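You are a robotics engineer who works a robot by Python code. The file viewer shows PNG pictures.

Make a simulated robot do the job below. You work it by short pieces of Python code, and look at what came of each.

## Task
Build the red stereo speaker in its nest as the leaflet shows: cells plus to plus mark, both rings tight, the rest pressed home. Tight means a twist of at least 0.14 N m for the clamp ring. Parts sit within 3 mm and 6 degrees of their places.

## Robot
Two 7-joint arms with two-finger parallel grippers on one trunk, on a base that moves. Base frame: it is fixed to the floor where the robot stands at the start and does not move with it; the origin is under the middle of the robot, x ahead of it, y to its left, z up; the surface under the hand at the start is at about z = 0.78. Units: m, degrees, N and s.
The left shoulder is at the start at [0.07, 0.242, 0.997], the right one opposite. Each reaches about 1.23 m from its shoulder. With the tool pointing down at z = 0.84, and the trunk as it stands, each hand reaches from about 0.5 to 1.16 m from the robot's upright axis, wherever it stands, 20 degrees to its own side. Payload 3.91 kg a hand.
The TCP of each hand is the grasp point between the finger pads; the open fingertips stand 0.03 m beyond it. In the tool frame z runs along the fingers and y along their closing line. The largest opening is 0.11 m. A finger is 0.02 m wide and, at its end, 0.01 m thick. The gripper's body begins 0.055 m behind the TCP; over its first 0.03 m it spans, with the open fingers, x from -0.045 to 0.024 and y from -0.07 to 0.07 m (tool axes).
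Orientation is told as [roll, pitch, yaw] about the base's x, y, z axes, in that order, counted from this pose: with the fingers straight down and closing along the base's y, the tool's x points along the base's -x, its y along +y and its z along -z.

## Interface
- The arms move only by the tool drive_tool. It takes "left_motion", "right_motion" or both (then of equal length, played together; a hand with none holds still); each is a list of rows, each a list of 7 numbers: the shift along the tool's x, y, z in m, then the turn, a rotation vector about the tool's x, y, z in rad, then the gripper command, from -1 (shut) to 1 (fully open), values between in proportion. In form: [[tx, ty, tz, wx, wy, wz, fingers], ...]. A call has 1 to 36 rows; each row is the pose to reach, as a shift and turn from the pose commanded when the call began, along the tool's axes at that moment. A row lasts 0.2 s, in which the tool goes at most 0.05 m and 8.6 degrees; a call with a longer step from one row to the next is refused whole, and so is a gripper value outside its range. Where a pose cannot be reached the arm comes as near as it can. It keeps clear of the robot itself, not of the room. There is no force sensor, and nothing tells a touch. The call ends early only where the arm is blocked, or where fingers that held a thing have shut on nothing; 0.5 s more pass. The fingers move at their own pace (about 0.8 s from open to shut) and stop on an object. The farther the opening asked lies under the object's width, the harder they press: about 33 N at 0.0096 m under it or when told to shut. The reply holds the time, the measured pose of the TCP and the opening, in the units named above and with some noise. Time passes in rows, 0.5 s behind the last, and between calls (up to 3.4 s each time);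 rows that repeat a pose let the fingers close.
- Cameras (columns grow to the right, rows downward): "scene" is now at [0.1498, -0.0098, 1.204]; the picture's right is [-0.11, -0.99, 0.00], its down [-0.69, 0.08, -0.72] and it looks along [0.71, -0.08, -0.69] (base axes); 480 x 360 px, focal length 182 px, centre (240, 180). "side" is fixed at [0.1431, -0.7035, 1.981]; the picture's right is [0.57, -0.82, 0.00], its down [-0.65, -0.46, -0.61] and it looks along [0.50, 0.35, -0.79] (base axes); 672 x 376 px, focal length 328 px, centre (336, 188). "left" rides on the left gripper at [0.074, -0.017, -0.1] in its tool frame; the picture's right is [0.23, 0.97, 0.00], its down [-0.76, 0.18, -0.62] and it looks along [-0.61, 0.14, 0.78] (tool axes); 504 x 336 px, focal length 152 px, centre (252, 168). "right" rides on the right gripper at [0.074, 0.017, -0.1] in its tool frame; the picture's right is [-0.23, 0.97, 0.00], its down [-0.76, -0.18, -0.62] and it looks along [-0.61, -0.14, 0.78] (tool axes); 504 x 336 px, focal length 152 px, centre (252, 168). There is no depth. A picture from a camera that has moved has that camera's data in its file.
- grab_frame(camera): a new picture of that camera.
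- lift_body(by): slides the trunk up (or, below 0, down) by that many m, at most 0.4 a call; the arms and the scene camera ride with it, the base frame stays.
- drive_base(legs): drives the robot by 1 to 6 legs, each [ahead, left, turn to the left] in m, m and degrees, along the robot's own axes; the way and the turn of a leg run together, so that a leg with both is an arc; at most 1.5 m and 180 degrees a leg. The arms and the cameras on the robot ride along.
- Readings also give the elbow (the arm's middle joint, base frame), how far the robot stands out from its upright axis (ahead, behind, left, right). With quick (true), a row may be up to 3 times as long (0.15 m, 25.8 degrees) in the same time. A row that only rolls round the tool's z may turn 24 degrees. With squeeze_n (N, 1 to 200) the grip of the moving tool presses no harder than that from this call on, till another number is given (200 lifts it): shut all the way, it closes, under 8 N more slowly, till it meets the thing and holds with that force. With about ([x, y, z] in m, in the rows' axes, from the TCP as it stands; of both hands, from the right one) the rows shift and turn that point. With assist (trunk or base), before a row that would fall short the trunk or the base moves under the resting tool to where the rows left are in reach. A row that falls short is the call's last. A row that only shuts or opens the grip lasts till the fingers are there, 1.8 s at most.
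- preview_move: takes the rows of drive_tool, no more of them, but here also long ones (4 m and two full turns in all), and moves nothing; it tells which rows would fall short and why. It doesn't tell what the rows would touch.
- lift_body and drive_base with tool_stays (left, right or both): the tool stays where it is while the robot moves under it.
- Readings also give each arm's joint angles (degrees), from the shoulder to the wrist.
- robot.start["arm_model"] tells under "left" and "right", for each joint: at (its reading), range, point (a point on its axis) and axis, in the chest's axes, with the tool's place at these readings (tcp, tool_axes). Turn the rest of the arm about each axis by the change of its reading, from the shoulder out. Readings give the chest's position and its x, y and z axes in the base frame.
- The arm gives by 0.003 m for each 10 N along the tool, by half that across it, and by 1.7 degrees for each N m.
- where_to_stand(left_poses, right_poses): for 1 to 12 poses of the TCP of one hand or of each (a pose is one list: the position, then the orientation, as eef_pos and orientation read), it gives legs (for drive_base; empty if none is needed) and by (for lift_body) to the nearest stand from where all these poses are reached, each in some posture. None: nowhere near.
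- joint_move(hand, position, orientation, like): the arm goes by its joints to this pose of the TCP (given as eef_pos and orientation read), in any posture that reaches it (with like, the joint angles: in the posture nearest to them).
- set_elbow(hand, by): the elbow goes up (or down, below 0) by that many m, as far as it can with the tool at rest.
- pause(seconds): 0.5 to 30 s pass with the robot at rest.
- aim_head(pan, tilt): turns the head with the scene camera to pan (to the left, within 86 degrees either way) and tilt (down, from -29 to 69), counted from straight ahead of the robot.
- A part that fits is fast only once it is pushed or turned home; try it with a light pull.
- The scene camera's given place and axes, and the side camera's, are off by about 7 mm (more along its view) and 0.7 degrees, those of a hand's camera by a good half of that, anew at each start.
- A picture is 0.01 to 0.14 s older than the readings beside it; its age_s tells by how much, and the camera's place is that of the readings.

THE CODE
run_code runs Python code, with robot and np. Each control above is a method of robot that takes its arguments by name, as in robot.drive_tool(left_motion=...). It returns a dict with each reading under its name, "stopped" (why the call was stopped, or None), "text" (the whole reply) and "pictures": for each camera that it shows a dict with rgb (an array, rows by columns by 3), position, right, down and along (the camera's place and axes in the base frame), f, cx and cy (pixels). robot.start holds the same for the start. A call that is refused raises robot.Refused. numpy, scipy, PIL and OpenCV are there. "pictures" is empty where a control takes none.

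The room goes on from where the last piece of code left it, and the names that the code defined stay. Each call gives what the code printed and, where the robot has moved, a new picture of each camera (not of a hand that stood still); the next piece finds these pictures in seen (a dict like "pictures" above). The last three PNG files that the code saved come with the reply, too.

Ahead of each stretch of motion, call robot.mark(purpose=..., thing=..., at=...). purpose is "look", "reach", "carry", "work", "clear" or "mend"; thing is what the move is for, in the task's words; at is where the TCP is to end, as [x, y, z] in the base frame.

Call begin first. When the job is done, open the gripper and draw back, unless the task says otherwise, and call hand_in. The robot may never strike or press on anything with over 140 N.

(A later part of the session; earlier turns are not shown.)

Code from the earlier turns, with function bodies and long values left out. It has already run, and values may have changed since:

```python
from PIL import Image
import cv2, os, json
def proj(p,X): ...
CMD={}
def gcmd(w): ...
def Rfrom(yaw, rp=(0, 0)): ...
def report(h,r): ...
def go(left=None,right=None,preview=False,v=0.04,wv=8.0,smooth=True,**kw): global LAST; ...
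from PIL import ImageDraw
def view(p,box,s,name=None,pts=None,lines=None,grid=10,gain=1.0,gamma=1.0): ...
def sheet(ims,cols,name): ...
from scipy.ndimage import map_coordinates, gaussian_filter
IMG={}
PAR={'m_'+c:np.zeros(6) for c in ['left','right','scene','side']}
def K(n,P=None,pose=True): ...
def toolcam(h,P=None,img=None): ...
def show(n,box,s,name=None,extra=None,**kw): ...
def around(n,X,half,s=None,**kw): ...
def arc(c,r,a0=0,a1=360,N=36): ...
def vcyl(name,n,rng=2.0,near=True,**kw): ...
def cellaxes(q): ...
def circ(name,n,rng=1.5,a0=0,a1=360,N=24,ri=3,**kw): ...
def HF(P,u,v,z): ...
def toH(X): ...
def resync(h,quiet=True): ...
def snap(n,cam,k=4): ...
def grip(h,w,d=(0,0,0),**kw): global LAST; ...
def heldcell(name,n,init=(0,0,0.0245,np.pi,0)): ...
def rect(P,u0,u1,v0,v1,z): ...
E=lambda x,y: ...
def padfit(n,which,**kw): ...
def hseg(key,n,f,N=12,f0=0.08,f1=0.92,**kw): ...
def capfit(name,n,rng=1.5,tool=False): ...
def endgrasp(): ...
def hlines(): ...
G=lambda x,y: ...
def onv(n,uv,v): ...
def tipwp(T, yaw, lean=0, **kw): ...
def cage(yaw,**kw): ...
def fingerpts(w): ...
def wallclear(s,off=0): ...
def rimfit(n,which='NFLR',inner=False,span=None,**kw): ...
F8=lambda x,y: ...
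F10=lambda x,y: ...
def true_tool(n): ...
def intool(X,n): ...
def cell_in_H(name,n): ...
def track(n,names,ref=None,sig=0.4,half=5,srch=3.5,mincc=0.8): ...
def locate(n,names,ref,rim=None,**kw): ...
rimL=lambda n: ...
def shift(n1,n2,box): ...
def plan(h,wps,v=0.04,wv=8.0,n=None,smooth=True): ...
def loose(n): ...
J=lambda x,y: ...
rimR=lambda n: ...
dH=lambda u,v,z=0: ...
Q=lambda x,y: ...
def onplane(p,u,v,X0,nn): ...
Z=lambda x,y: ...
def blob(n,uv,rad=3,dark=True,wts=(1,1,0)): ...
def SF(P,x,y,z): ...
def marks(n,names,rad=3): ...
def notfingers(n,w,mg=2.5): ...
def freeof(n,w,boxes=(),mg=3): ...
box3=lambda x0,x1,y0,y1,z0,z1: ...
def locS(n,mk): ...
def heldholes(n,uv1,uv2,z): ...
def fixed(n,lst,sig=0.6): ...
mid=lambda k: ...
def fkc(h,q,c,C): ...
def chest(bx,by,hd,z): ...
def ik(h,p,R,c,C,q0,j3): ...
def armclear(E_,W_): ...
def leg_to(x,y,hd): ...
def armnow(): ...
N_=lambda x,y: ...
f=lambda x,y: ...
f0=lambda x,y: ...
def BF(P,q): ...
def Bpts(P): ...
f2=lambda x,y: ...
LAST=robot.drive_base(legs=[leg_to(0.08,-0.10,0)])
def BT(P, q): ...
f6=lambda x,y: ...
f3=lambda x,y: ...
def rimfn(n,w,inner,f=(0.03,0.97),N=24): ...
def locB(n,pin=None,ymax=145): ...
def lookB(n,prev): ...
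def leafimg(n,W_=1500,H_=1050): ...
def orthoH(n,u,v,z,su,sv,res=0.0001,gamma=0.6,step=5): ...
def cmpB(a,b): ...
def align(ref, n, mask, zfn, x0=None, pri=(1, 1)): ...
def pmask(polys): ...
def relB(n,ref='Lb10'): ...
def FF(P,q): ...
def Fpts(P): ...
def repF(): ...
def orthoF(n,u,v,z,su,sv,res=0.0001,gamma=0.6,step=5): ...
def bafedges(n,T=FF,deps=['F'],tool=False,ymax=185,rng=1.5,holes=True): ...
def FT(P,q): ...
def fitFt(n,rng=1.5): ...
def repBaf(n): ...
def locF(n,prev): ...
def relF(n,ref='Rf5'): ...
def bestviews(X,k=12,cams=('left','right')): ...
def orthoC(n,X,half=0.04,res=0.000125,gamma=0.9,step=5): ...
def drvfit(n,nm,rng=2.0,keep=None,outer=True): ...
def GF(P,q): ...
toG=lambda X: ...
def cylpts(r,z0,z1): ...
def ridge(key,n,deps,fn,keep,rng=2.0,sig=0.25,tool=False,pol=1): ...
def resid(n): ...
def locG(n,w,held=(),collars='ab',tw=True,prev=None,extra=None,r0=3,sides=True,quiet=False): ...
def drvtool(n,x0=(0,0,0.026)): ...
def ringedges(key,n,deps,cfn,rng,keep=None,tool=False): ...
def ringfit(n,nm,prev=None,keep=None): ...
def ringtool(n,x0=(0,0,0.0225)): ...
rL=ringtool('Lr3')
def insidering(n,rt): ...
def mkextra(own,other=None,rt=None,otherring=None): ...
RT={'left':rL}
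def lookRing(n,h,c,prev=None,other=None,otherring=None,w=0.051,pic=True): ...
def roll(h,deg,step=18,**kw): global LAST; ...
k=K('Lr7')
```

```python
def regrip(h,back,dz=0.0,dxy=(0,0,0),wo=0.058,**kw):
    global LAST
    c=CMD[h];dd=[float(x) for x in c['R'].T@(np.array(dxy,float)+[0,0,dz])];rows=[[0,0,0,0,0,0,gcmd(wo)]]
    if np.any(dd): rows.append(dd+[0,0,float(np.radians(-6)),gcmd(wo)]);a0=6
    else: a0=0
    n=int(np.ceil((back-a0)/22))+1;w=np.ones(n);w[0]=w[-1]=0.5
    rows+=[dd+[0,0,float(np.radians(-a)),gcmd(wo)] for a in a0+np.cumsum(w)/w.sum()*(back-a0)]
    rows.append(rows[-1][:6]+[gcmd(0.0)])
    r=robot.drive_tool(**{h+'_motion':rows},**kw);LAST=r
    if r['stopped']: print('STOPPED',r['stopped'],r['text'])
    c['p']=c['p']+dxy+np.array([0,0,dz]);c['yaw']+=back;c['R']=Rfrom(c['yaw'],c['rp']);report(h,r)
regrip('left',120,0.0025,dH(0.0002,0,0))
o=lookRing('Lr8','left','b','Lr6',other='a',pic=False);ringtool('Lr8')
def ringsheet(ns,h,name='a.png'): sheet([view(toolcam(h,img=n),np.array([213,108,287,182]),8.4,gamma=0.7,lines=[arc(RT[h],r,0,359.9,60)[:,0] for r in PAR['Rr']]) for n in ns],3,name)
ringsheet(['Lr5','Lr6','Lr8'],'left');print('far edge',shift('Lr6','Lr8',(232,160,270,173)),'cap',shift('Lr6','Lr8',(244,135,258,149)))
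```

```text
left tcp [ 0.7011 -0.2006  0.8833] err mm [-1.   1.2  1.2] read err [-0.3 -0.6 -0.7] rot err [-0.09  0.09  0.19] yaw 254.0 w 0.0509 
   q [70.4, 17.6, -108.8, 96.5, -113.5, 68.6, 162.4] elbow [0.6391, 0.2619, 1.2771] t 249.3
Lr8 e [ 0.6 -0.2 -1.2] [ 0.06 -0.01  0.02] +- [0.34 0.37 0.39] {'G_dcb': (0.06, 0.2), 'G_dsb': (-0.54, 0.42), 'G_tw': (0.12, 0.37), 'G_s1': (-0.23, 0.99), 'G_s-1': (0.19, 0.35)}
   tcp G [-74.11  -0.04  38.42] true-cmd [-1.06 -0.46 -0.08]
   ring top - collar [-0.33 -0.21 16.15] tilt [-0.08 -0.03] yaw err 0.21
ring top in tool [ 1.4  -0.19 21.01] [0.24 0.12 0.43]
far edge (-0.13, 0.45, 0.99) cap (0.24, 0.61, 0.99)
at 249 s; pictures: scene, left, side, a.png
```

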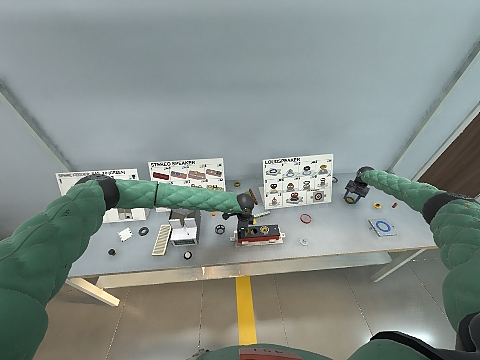

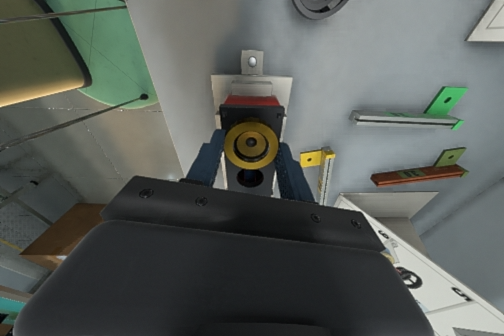

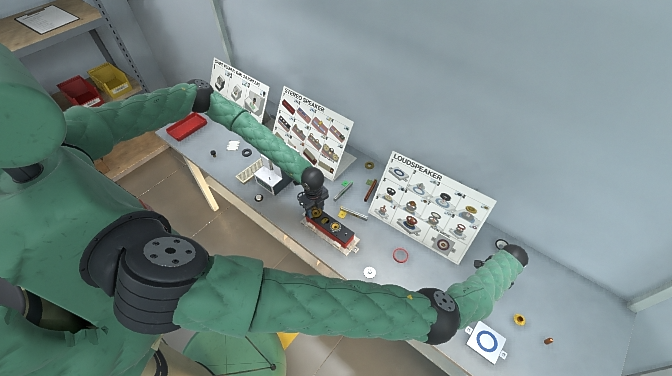

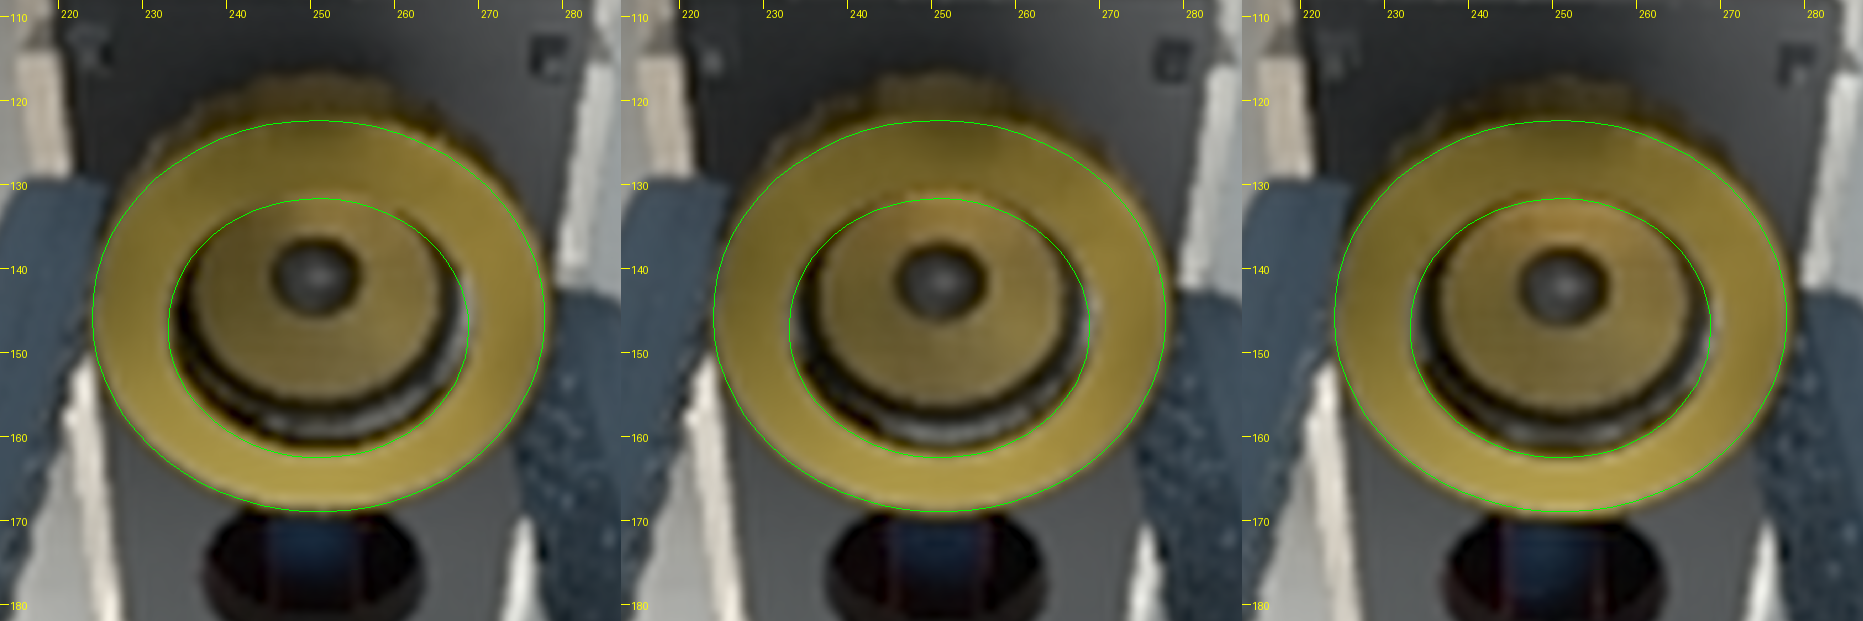

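```python
def unwrap(n,rt,a0=-75,a1=60,r=0.0256,z0=-0.004,z1=0.018,gamma=0.55):
    tc=toolcam(IMG[n]['cam'],img=n);A,Z=np.meshgrid(np.radians(np.arange(a0,a1,0.1)),np.linspace(z1,z0,130))
    X=np.stack([r*np.cos(A),r*np.sin(A),Z],-1)+rt;uv=proj(tc,X).astype(np.float32)-.5
    o=cv2.remap(tc['rgbf'],uv[...,0],uv[...,1],cv2.INTER_LANCZOS4);g=o@np.array([.3,.6,.1],np.float32);hp=(g-gaussian_filter(g,(0,60)))/(gaussian_filter(g,(0,60))+10)
    im=Image.fromarray(np.vstack([255*np.clip(o/255,0,1)**gamma,np.clip(128+hp*900,0,255)[...,None].repeat(3,2)]).astype(np.uint8));D=ImageDraw.Draw(im)
    for a in range(-70,60,10): D.line([((a-a0)*10,125),((a-a0)*10,135)],fill=(255,0,0));D.text(((a-a0)*10+2,130),str(a),fill=(255,0,0))
    D.text((3,3),n,fill=(0,255,255));return im
sheet([unwrap('Lr3',rL),unwrap('Lr4',rL),unwrap('Lr6',rL),unwrap('Lr7',rL-[0,0,0.003]),unwrap('Lr8',rL-[0,0,0.0007]),unwrap('Rr3',RT['right'])],1,'a.png')
```

```text
at 249 s; pictures: a.png
```

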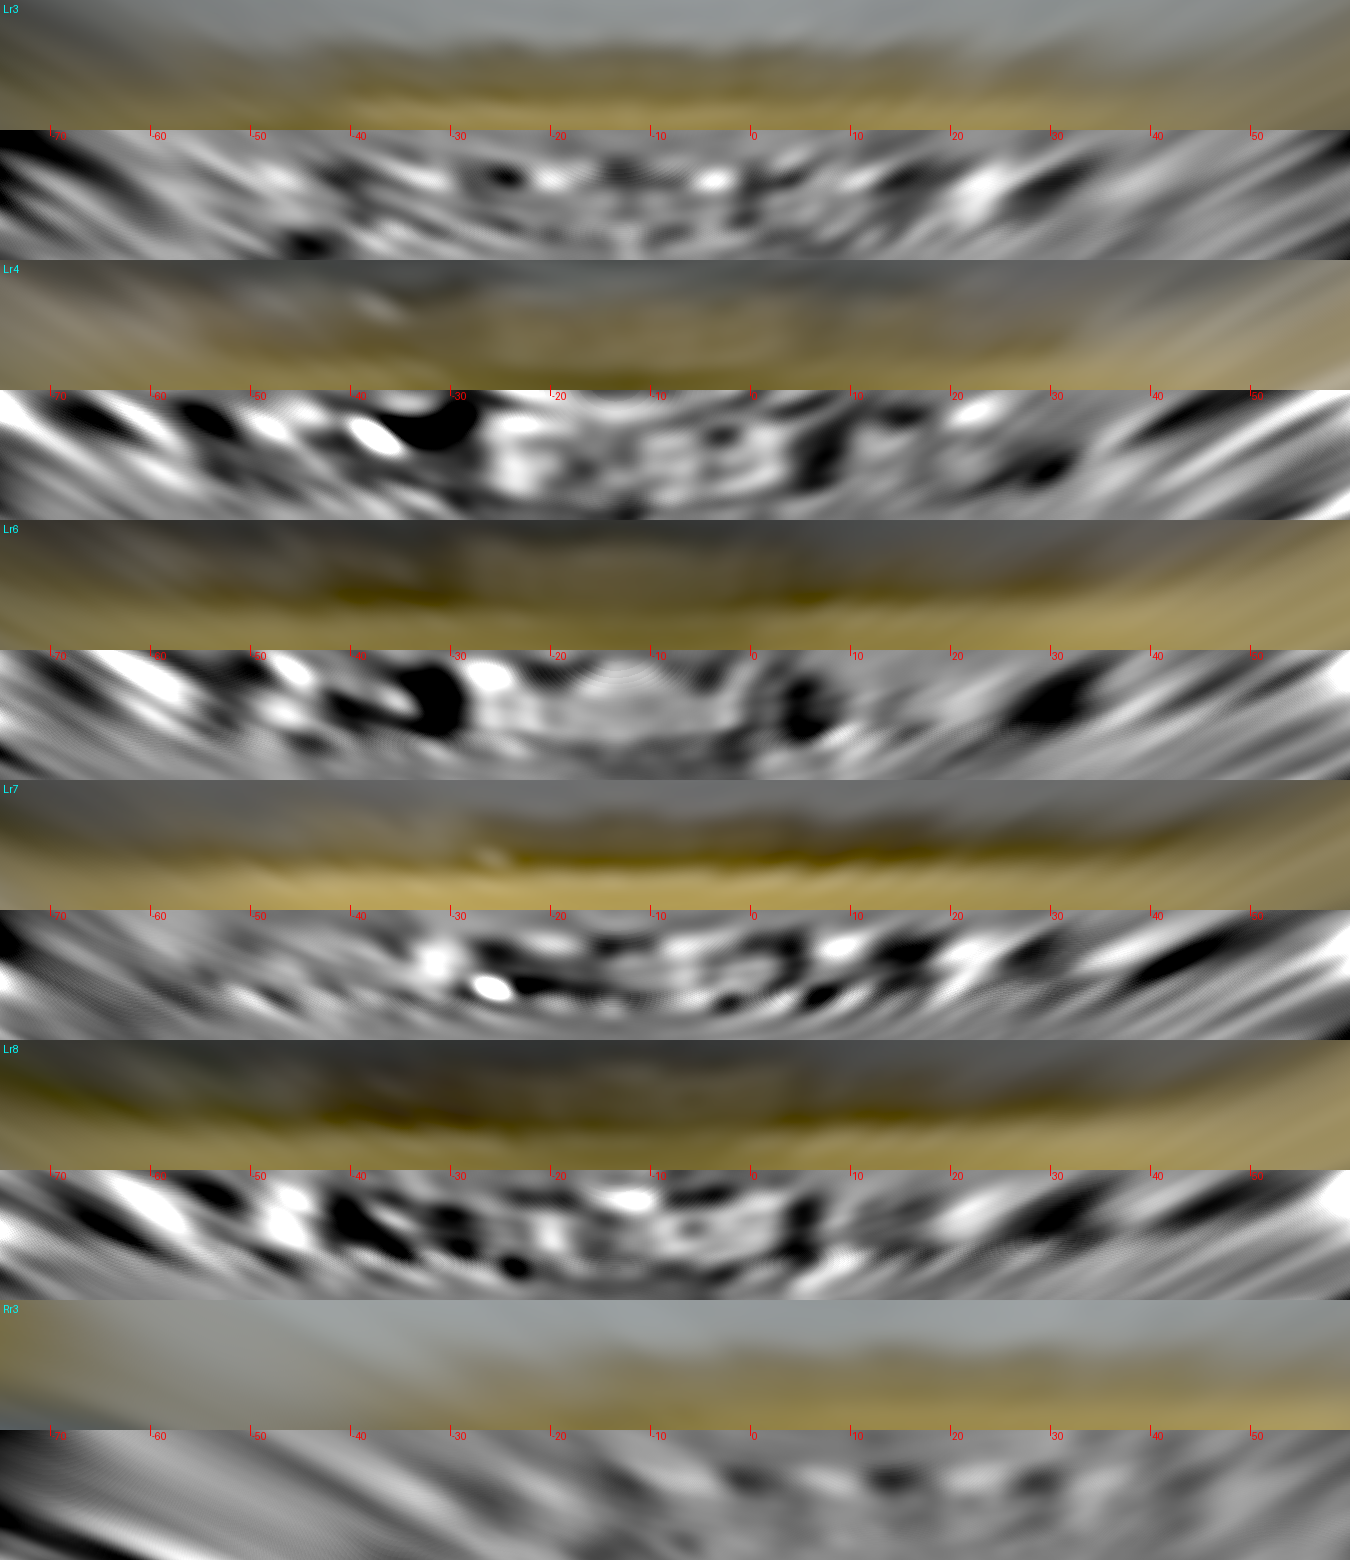

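```python
def roll(h,deg,step=18,dz=0.0,dxy=(0,0,0),**kw):
    global LAST
    c=CMD[h];d=np.array(dxy,float)+[0,0,dz];dd=[float(x) for x in c['R'].T@d];a0=6 if np.any(d) else 0
    n=int(np.ceil(abs(deg-a0)/step))+1;w=np.ones(n);w[-1]=0.5;w[0]=0.75 if a0 else 0.5
    th=([a0] if a0 else [])+list(a0+np.cumsum(w)/w.sum()*(deg-a0));rows=[dd+[0,0,float(np.radians(a)),gcmd(c['w'])] for a in th]
    r=robot.drive_tool(**{h+'_motion':rows},**kw);LAST=r
    if r['stopped']: print('STOPPED',r['stopped'],r['text'])
    c['p']=c['p']+d;c['yaw']-=deg;c['R']=Rfrom(c['yaw'],c['rp']);report(h,r);return r
RT['left']=rL-[0,0,0.0007]
roll('left',172.5,dz=-0.0018)
o=lookRing('Lr9','left','b','Lr7',other='a',pic=False);ringtool('Lr9')
ringsheet(['Lr7','Lr8','Lr9'],'left');sheet([unwrap('Lr7',rL-[0,0,0.003]),unwrap('Lr8',RT['left']),unwrap('Lr9',RT['left'])],1,'b.png')
```

```text
left tcp [ 0.7016 -0.2004  0.8798] err mm [-0.5  1.3 -0.5] read err [0.4 0.1 0.1] rot err [ 0.12  0.25 -0.04] yaw 81.5 w 0.0509 
   q [83.6, 10.7, -126.4, 96.1, -102.9, 53.6, -5.2] elbow [0.6784, 0.2022, 1.3803] t 252.1
Lr9 e [ 0.  -0.1  0. ] [-0.01 -0.09 -0.08] +- [0.27 0.26 0.21] {'G_dcb': (-0.21, 0.38), 'G_dca': (-0.14, 0.49), 'G_dsa': (-0.03, 0.29), 'G_e-1': (-0.21, 0.34), 'G_tw': (0.45, 0.32), 'G_s1': (0.37, 0.36), 'G_s-1': (0.04, 0.37)}
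   tcp G [-74.2    0.09  36.2 ] true-cmd [-1.15 -0.33 -0.5 ]
   ring top - collar [ 0.32  0.21 14.63] tilt [-0.16  0.11] yaw err -0.12
ring top in tool [ 1.04 -0.22 20.55] [0.24 0.12 0.43]
at 252 s; pictures: scene, left, side, a.png, b.png
```

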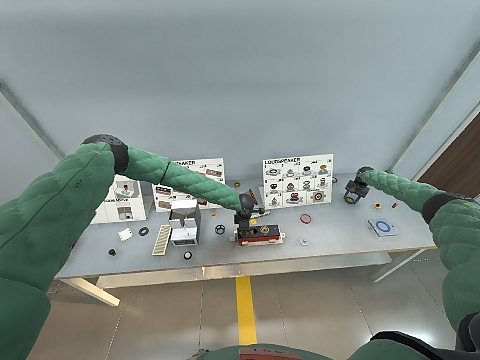

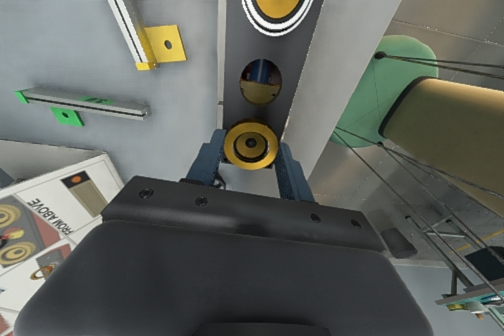

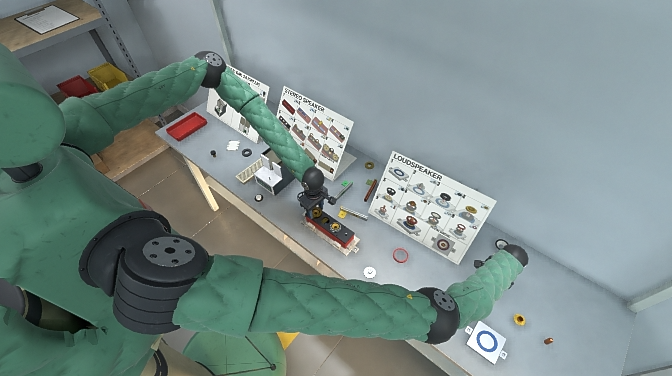

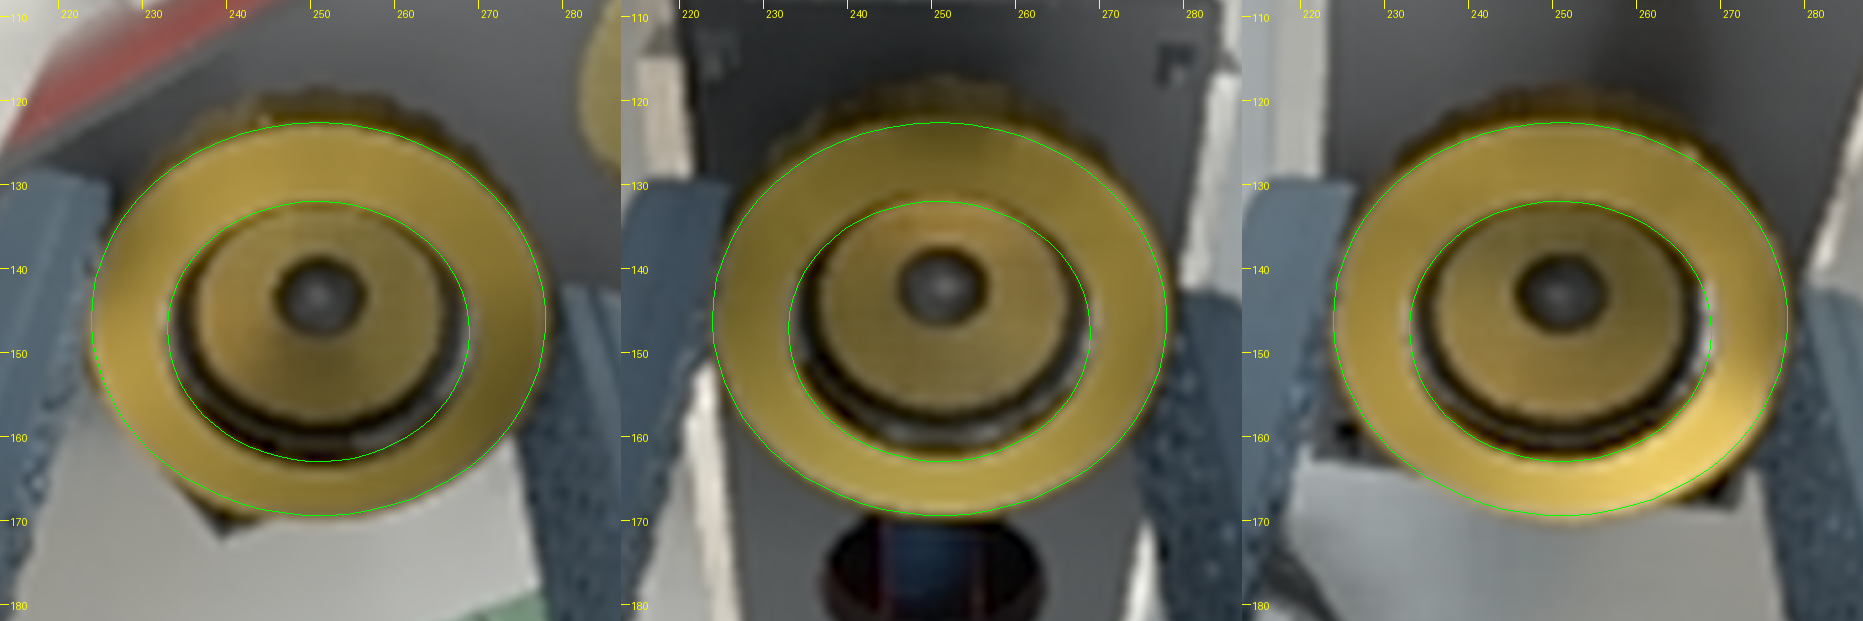

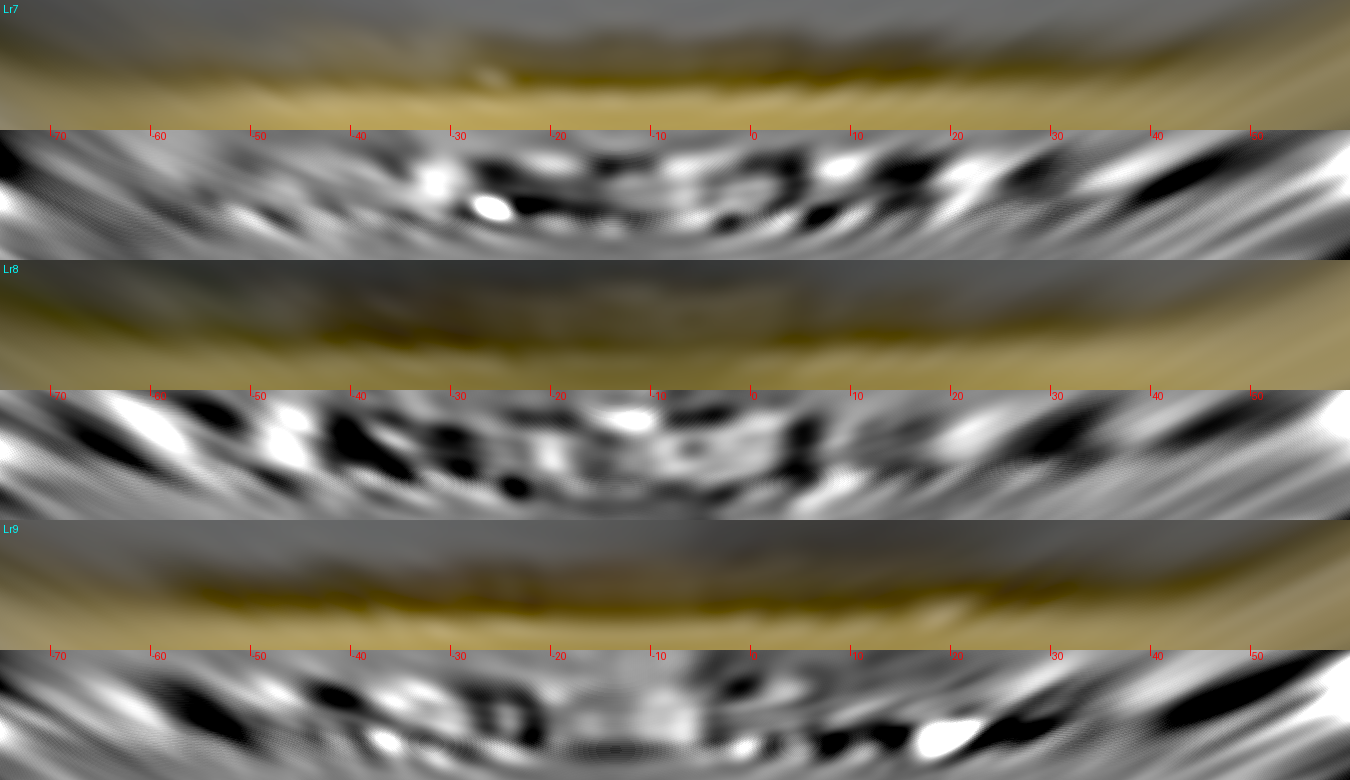

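```python
roll('left',157.5)
o=lookRing('Lr10','left','b','Lr9',other='a',pic=False);ringtool('Lr10')
ringsheet(['Lr8','Lr9','Lr10'],'left');sheet([unwrap('Lr7',rL-[0,0,0.003]),unwrap('Lr9',RT['left']),unwrap('Lr10',RT['left'])],1,'b.png')
```

```text
left tcp [ 0.7019 -0.2008  0.88  ] err mm [-0.2  1.  -0.3] read err [-0.5  0.7 -1. ] rot err [ 0.17  0.07 -0.41] yaw -76.0 w 0.0509 
   q [85.2, 9.5, -128.7, 96.3, -101.8, 51.5, -162.1] elbow [0.6818, 0.1928, 1.3908] t 254.5
Lr10 e [-0.5  0.8  0.5] [ 0.03 -0.    0.04] +- [0.43 0.53 0.66] {'G_dcb': (0.04, 0.4), 'G_tw': (0.09, 0.32), 'G_s1': (0.03, 0.1)}
   tcp G [-74.88  -0.37  36.88] true-cmd [-1.83 -0.79  0.18]
   ring top - collar [-1.06 -0.72 15.32] tilt [-0.06  0.2 ] yaw err -0.37
ring top in tool [ 1.01 -0.36 20.47] [0.24 0.12 0.43]
at 255 s; pictures: scene, left, side, a.png, b.png
```

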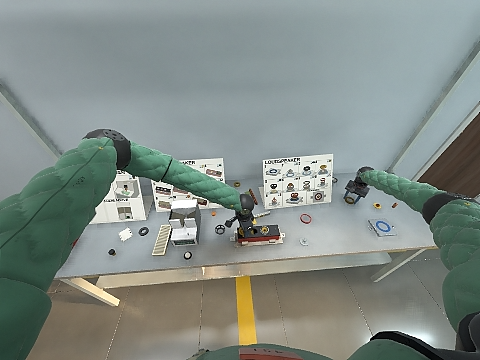

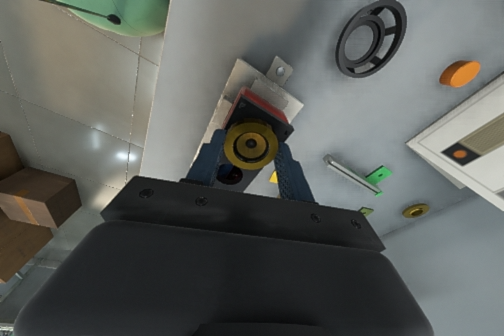

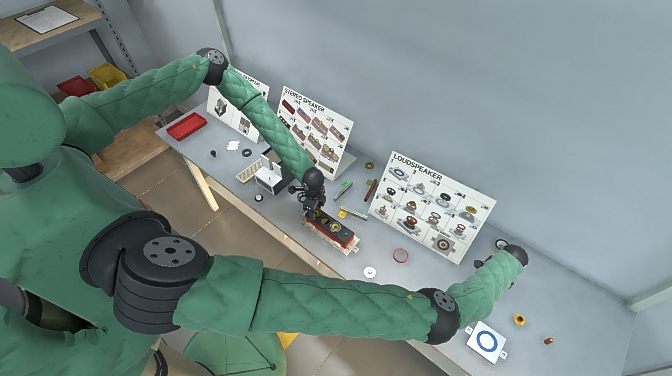

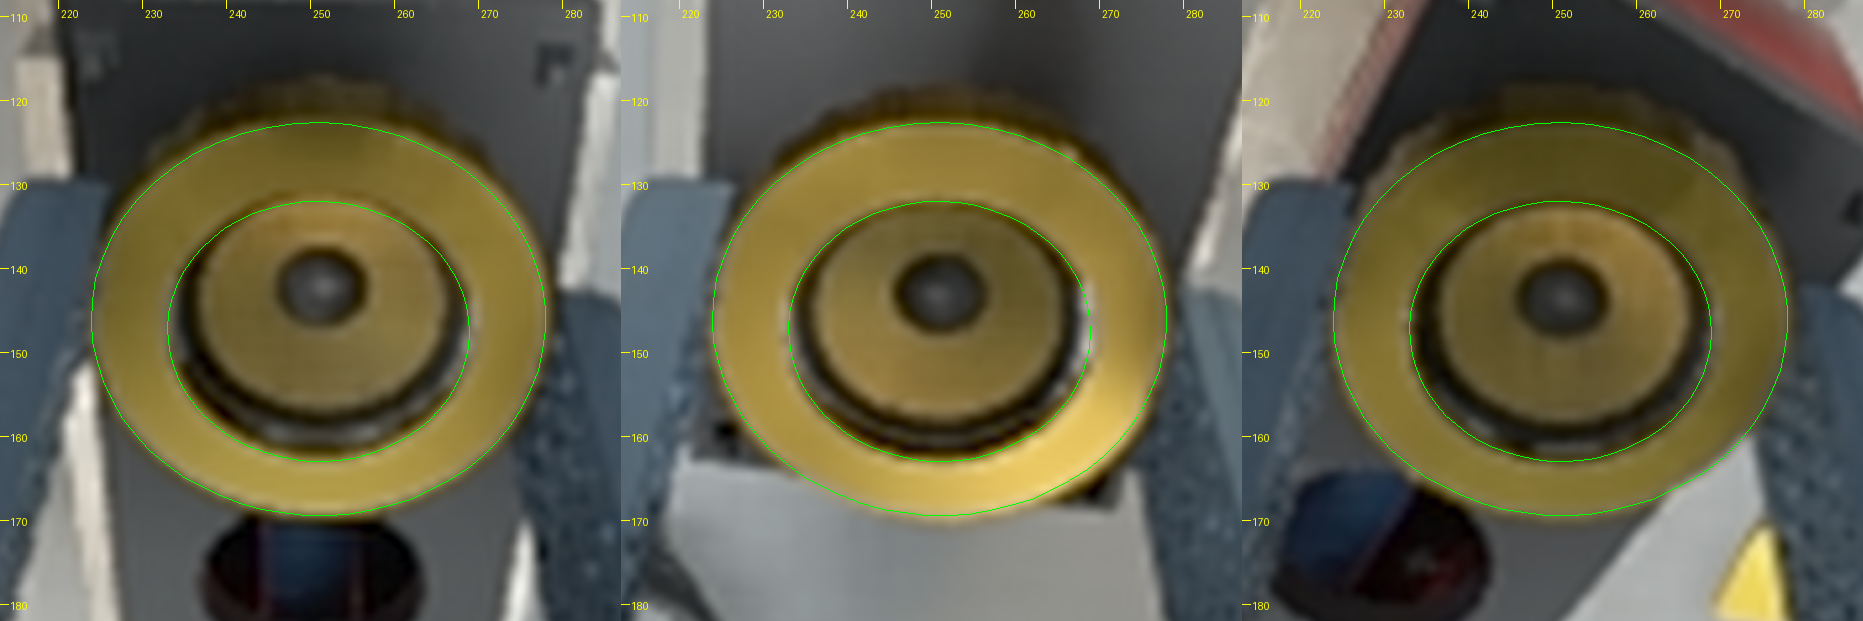

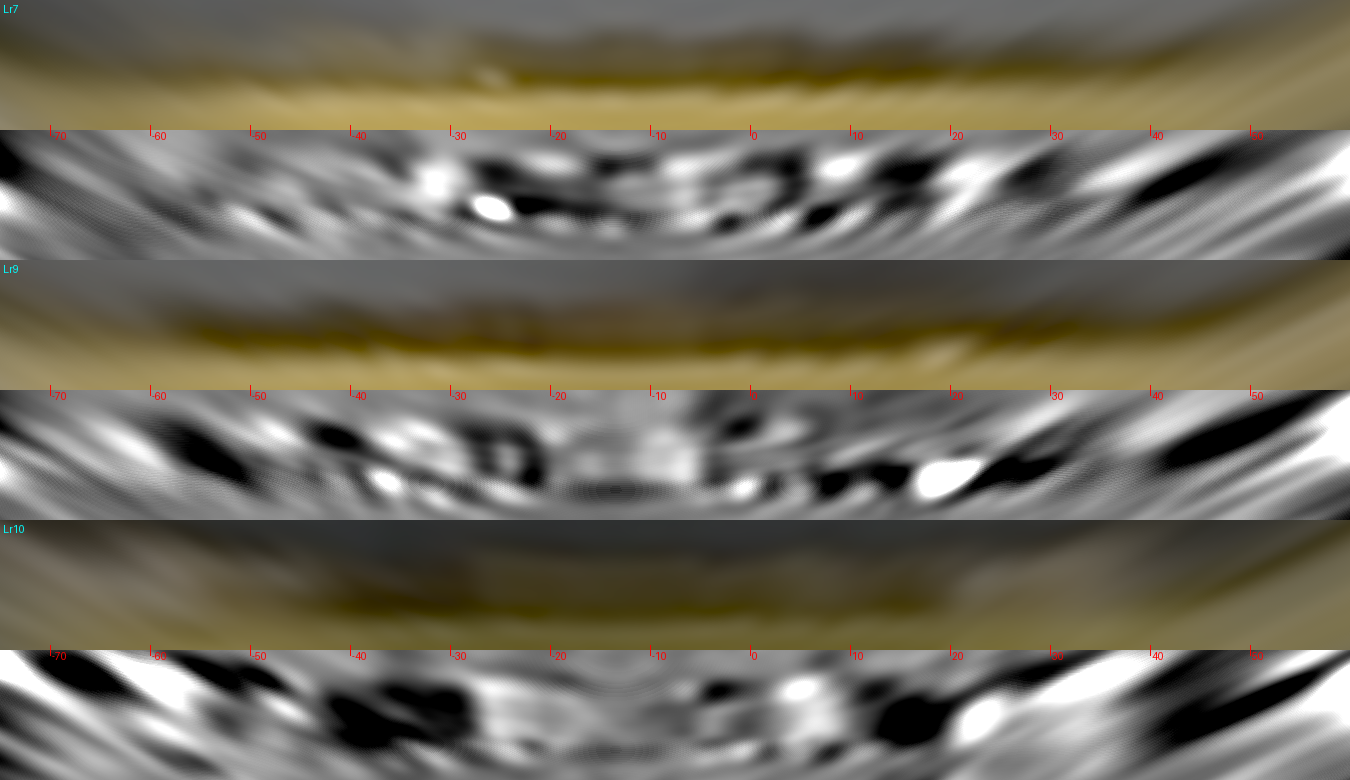

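```python
regrip('left',330,0.0015,dH(0.0003,0,0))
o=lookRing('Lr11','left','b','Lr8',other='a',pic=False);ringtool('Lr11')
ringsheet(['Lr6','Lr8','Lr11'],'left')
for a in ('Lr6','Lr8'): print(a,'far edge',shift(a,'Lr11',(232,162,270,173)),'near',shift(a,'Lr11',(230,114,272,128)),'cap',shift(a,'Lr11',(244,135,258,149)),'baffle',shift(a,'Lr11',(214,98,290,112)))
```

```text
left tcp [ 0.7027 -0.202   0.8817] err mm [ 0.6  0.  -0.1] read err [-0.3  0.  -0.1] rot err [-0.   -0.01 -0.03] yaw 254.0 w 0.0514 
   q [55.3, 19.8, -89.7, 96.4, -124.5, 82.3, 154.3] elbow [0.579, 0.2809, 1.1607] t 259.7
Lr11 e [-1.1  0.8 -0.1] [0.04 0.01 0.02] +- [0.34 0.39 0.38] {'G_dcb': (-0.14, 0.31), 'G_dsb': (-0.35, 0.12), 'G_tw': (0.05, 0.27), 'G_s1': (-0.12, 0.86), 'G_s-1': (0.09, 0.32)}
   tcp G [-73.61  -0.16  37.93] true-cmd [-0.86 -0.58 -0.27]
   ring top - collar [ 0.14 -0.3  16.36] tilt [0.   0.03] yaw err -0.01
ring top in tool [ 2.16 -0.32 21.82] [0.23 0.12 0.44]
Lr6 far edge (-0.07, -0.55, 0.99) near (0.22, -0.62, 0.89) cap (0.18, 0.48, 0.94) baffle (0.05, -0.11, 0.99)
Lr8 far edge (0.08, -1.02, 0.99) near (0.3, -0.99, 0.92) cap (-0.06, -0.14, 0.96) baffle (-0.06, -0.54, 0.99)
at 260 s; pictures: scene, left, side, a.png
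```

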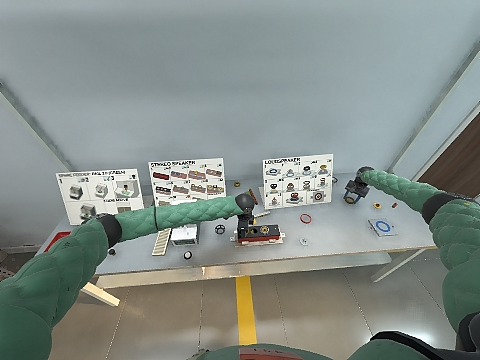

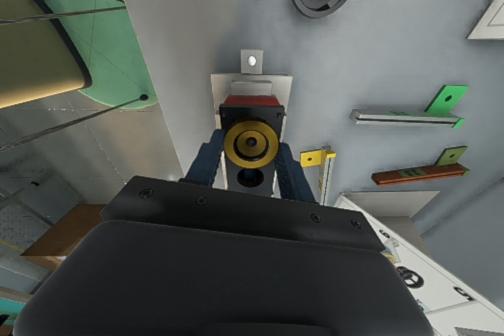

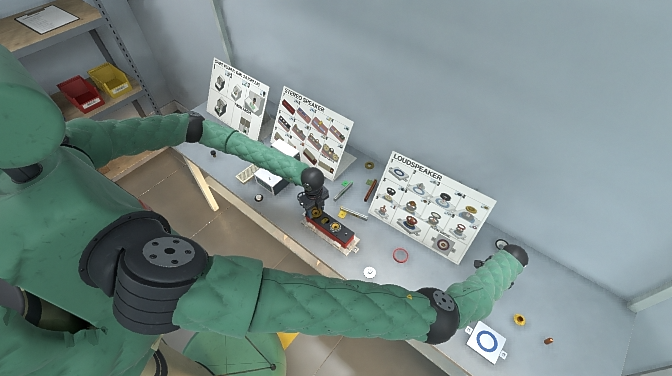

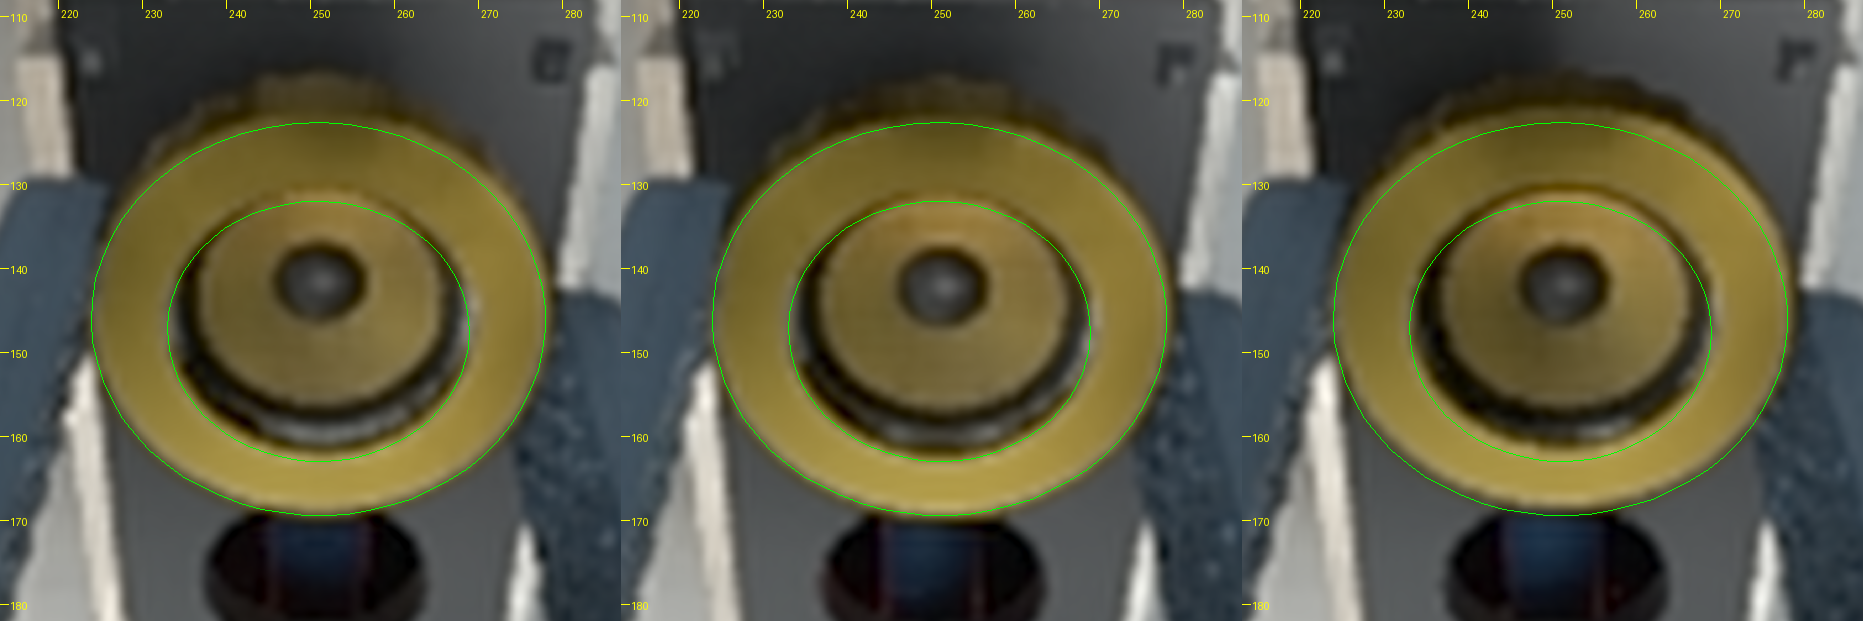

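```python
go(left=[dict(d=[0,0,0.002],v=0.001)],smooth=1)
o=lookRing('Lr12','left','b','Lr11',other='a',pic=False)
ringsheet(['Lr5','Lr11','Lr12'],'left')
def cmpR(a,b): print(a,b,'far edge',shift(a,b,(232,162,270,173)),'near',shift(a,b,(230,114,272,128)),'cap',shift(a,b,(244,135,258,149)),'baffle',shift(a,b,(214,100,290,112)),'nest',shift(a,b,(205,50,298,90)),'ytab',shift(a,b,(296,140,340,172)))
cmpR('Lr11','Lr12')
```

```text
left tcp [ 0.7016 -0.2034  0.8824] err mm [-0.5 -1.3 -1.4] read err [ 0.2  0.5 -0.7] rot err [ 0.02 -0.02 -0.02] yaw 254.0 w 0.0516 
   q [55.3, 19.8, -89.7, 96.5, -124.4, 82.5, 154.4] elbow [0.5752, 0.2812, 1.1635] t 260.6
Lr12 e [-0.1  2.1 -0.7] [ 0.04 -0.   -0.02] +- [0.34 0.39 0.38] {'G_dcb': (-0.1, 0.3), 'G_dsb': (-0.41, 0.13), 'G_tw': (-0.01, 0.17), 'G_s1': (-0.15, 0.75), 'G_s-1': (0.17, 0.36)}
   tcp G [-73.59  -0.17  38.06] true-cmd [-0.84 -0.59 -2.14]
   ring top - collar [ 0.16 -0.3  16.5 ] tilt [0.03 0.05] yaw err -0.03
Lr11 Lr12 far edge (-0.02, -0.04, 1.0) near (0.05, -0.01, 0.98) cap (0.03, 0.0, 1.0) baffle (0.01, -0.05, 1.0) nest (0.05, -0.24, 0.99) ytab (-0.12, -0.35, 0.99)
at 261 s; pictures: scene, side, a.png
```

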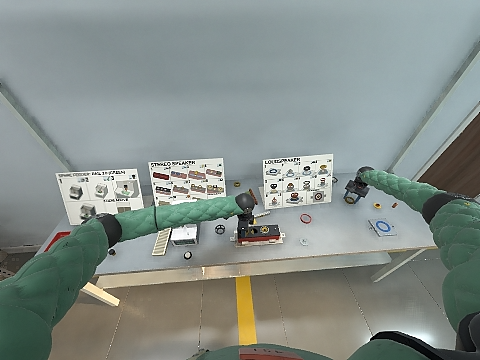

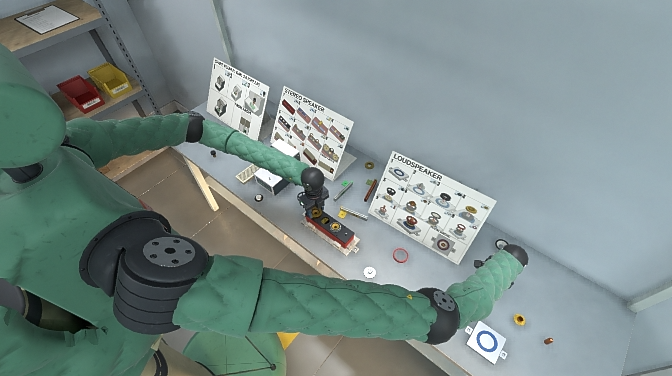

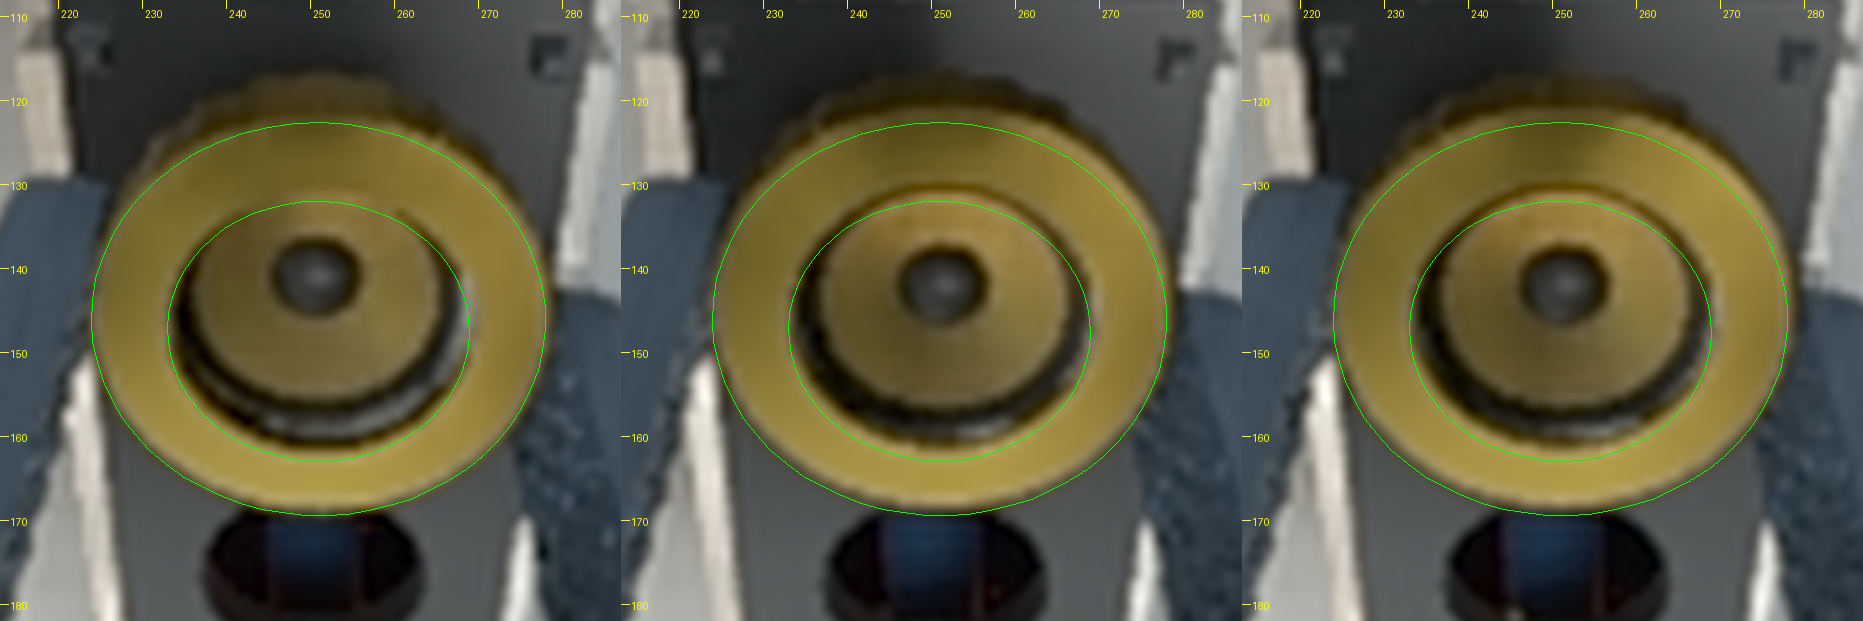

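```python
roll('left',330,step=21,dz=-0.0032)
RT['left']=np.array([0.9,-0.25,22.8])*1e-3
o=lookRing('Lr13','left','b','Lr10',other='a',pic=False)
ringsheet(['Lr10','Lr11','Lr13'],'left')
Mw10=pmask([[(170,2),(502,2),(502,150),(440,225),(370,205),(320,175),(310,100),(235,50),(200,130),(170,170),(145,170)]])
print(align('Lr10','Lr13',Mw10,0.787),'far edge',shift('Lr10','Lr13',(232,162,270,173)),'near',shift('Lr10','Lr13',(230,114,272,128)),'cap',shift('Lr10','Lr13',(244,135,258,149)))
```

```text
left tcp [ 0.703  -0.2019  0.8805] err mm [ 0.9  0.2 -0.1] read err [ 1.7 -0.2  1.2] rot err [-0.11  0.1   0.42] yaw -76.0 w 0.0509 
   q [85.2, 9.6, -128.5, 96.3, -101.6, 51.5, -161.5] elbow [0.6827, 0.1923, 1.3917] t 264.6
Lr13 e [-0.6 -0.   1. ] [0.   0.02 0.05] +- [0.44 0.55 0.68] {'G_dcb': (-0.18, 0.39), 'G_tw': (0.24, 0.17), 'G_s1': (-0.15, 0.23), 'G_dsb': (-0.81, 0.0)}
   tcp G [-72.99   0.73  37.89] true-cmd [-0.24  0.32  0.89]
   ring top - collar [ 0.46  0.17 15.09] tilt [-0.12 -0.11] yaw err 0.47
(array([1.4125, 0.5082, 0.8524]), array([-0.2523,  0.0286,  0.6851])) far edge (0.51, -3.03, 0.98) near (0.75, -3.29, 0.9) cap (-0.18, -2.66, 0.99)
at 265 s; pictures: scene, left, side, a.png
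```

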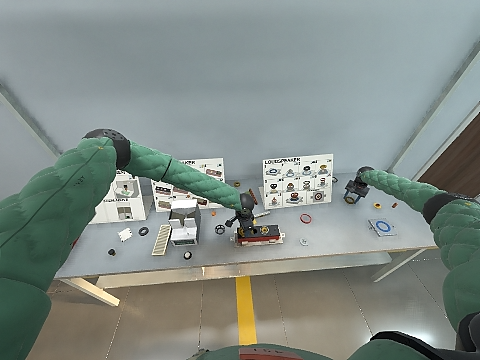

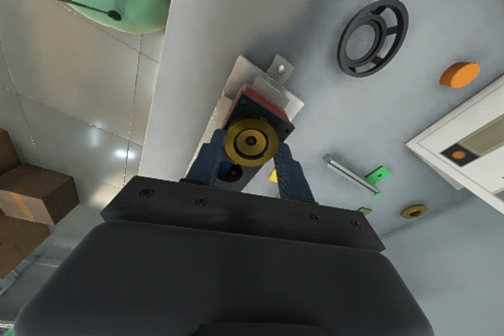

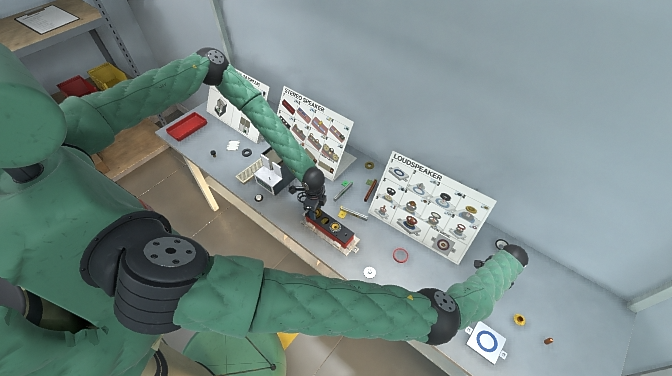

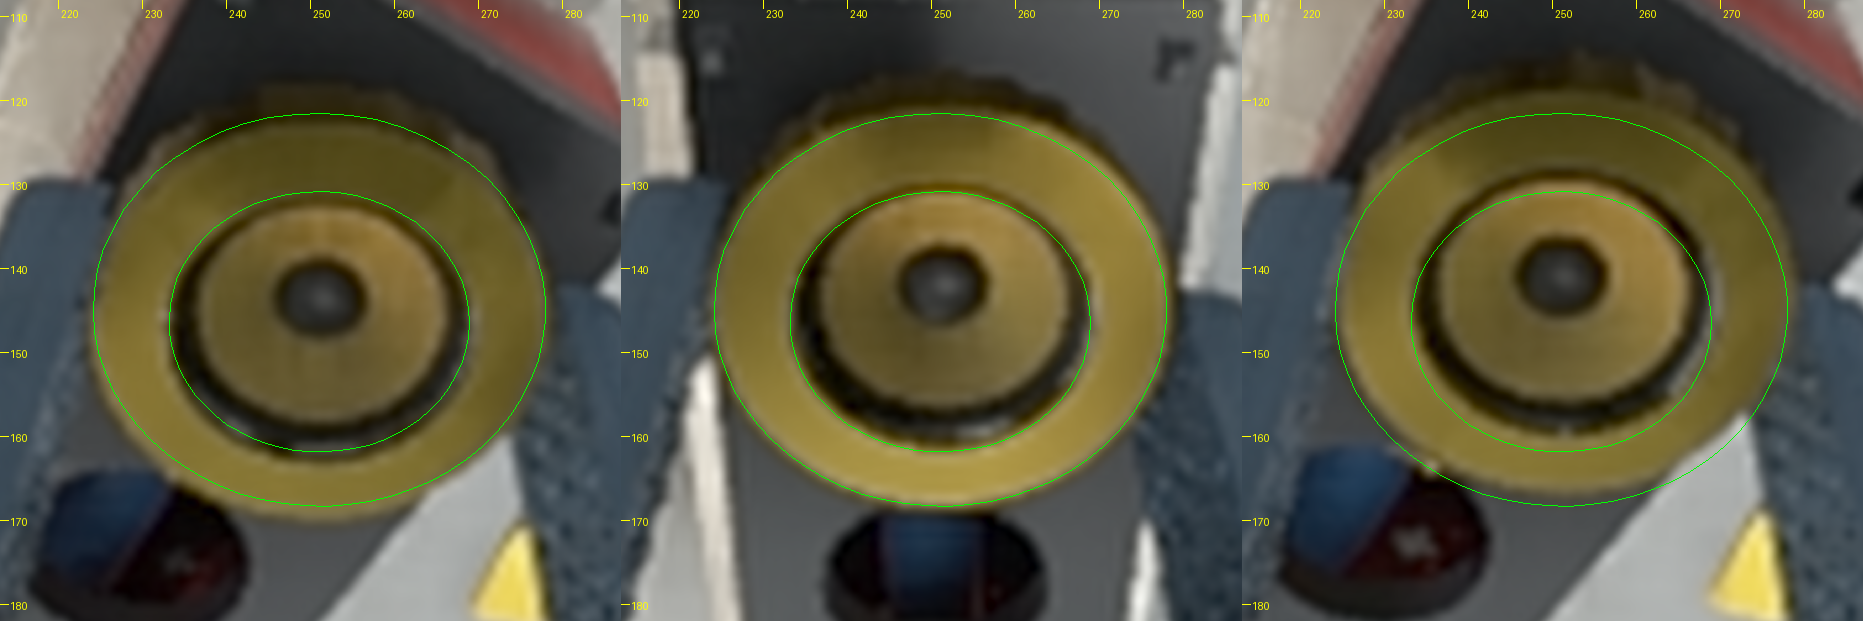

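```python
Xt=np.array([0.66,0.09,0.795]);bv=bestviews(Xt,16);print(bv)
ims=[]
for s_,n,a in bv[:12]:
    h=int(s_*45)+2;im=around(n,Xt,h,s=230/h,gamma=0.8,grid=0);ImageDraw.Draw(im).text((5,5),n+' %d'%a,fill=(255,0,0));ims.append(im)
sheet(ims,4,'a.png')
sheet([around('sd',np.array([0.76,0.12,0.83]),55,s=8),around('s0',np.array([0.76,0.12,0.83]),55,s=8),view(K('L22'),np.array([0,0,504,336]),1.75,grid=20),view(K('l0'),np.array([0,0,504,336]),1.75,grid=20)],2,'b.png')
```

```text
[(np.float64(0.62), 'L15', 68), (np.float64(0.59), 'L22', 12), (np.float64(0.57), 'L7', 62), (np.float64(0.49), 'Lr3', 77), (np.float64(0.49), 'Lr2', 77), (np.float64(0.49), 'Lb5', 33), (np.float64(0.48), 'L6', 65), (np.float64(0.43), 'Lr1', 72)]
at 265 s; pictures: a.png, b.png
```

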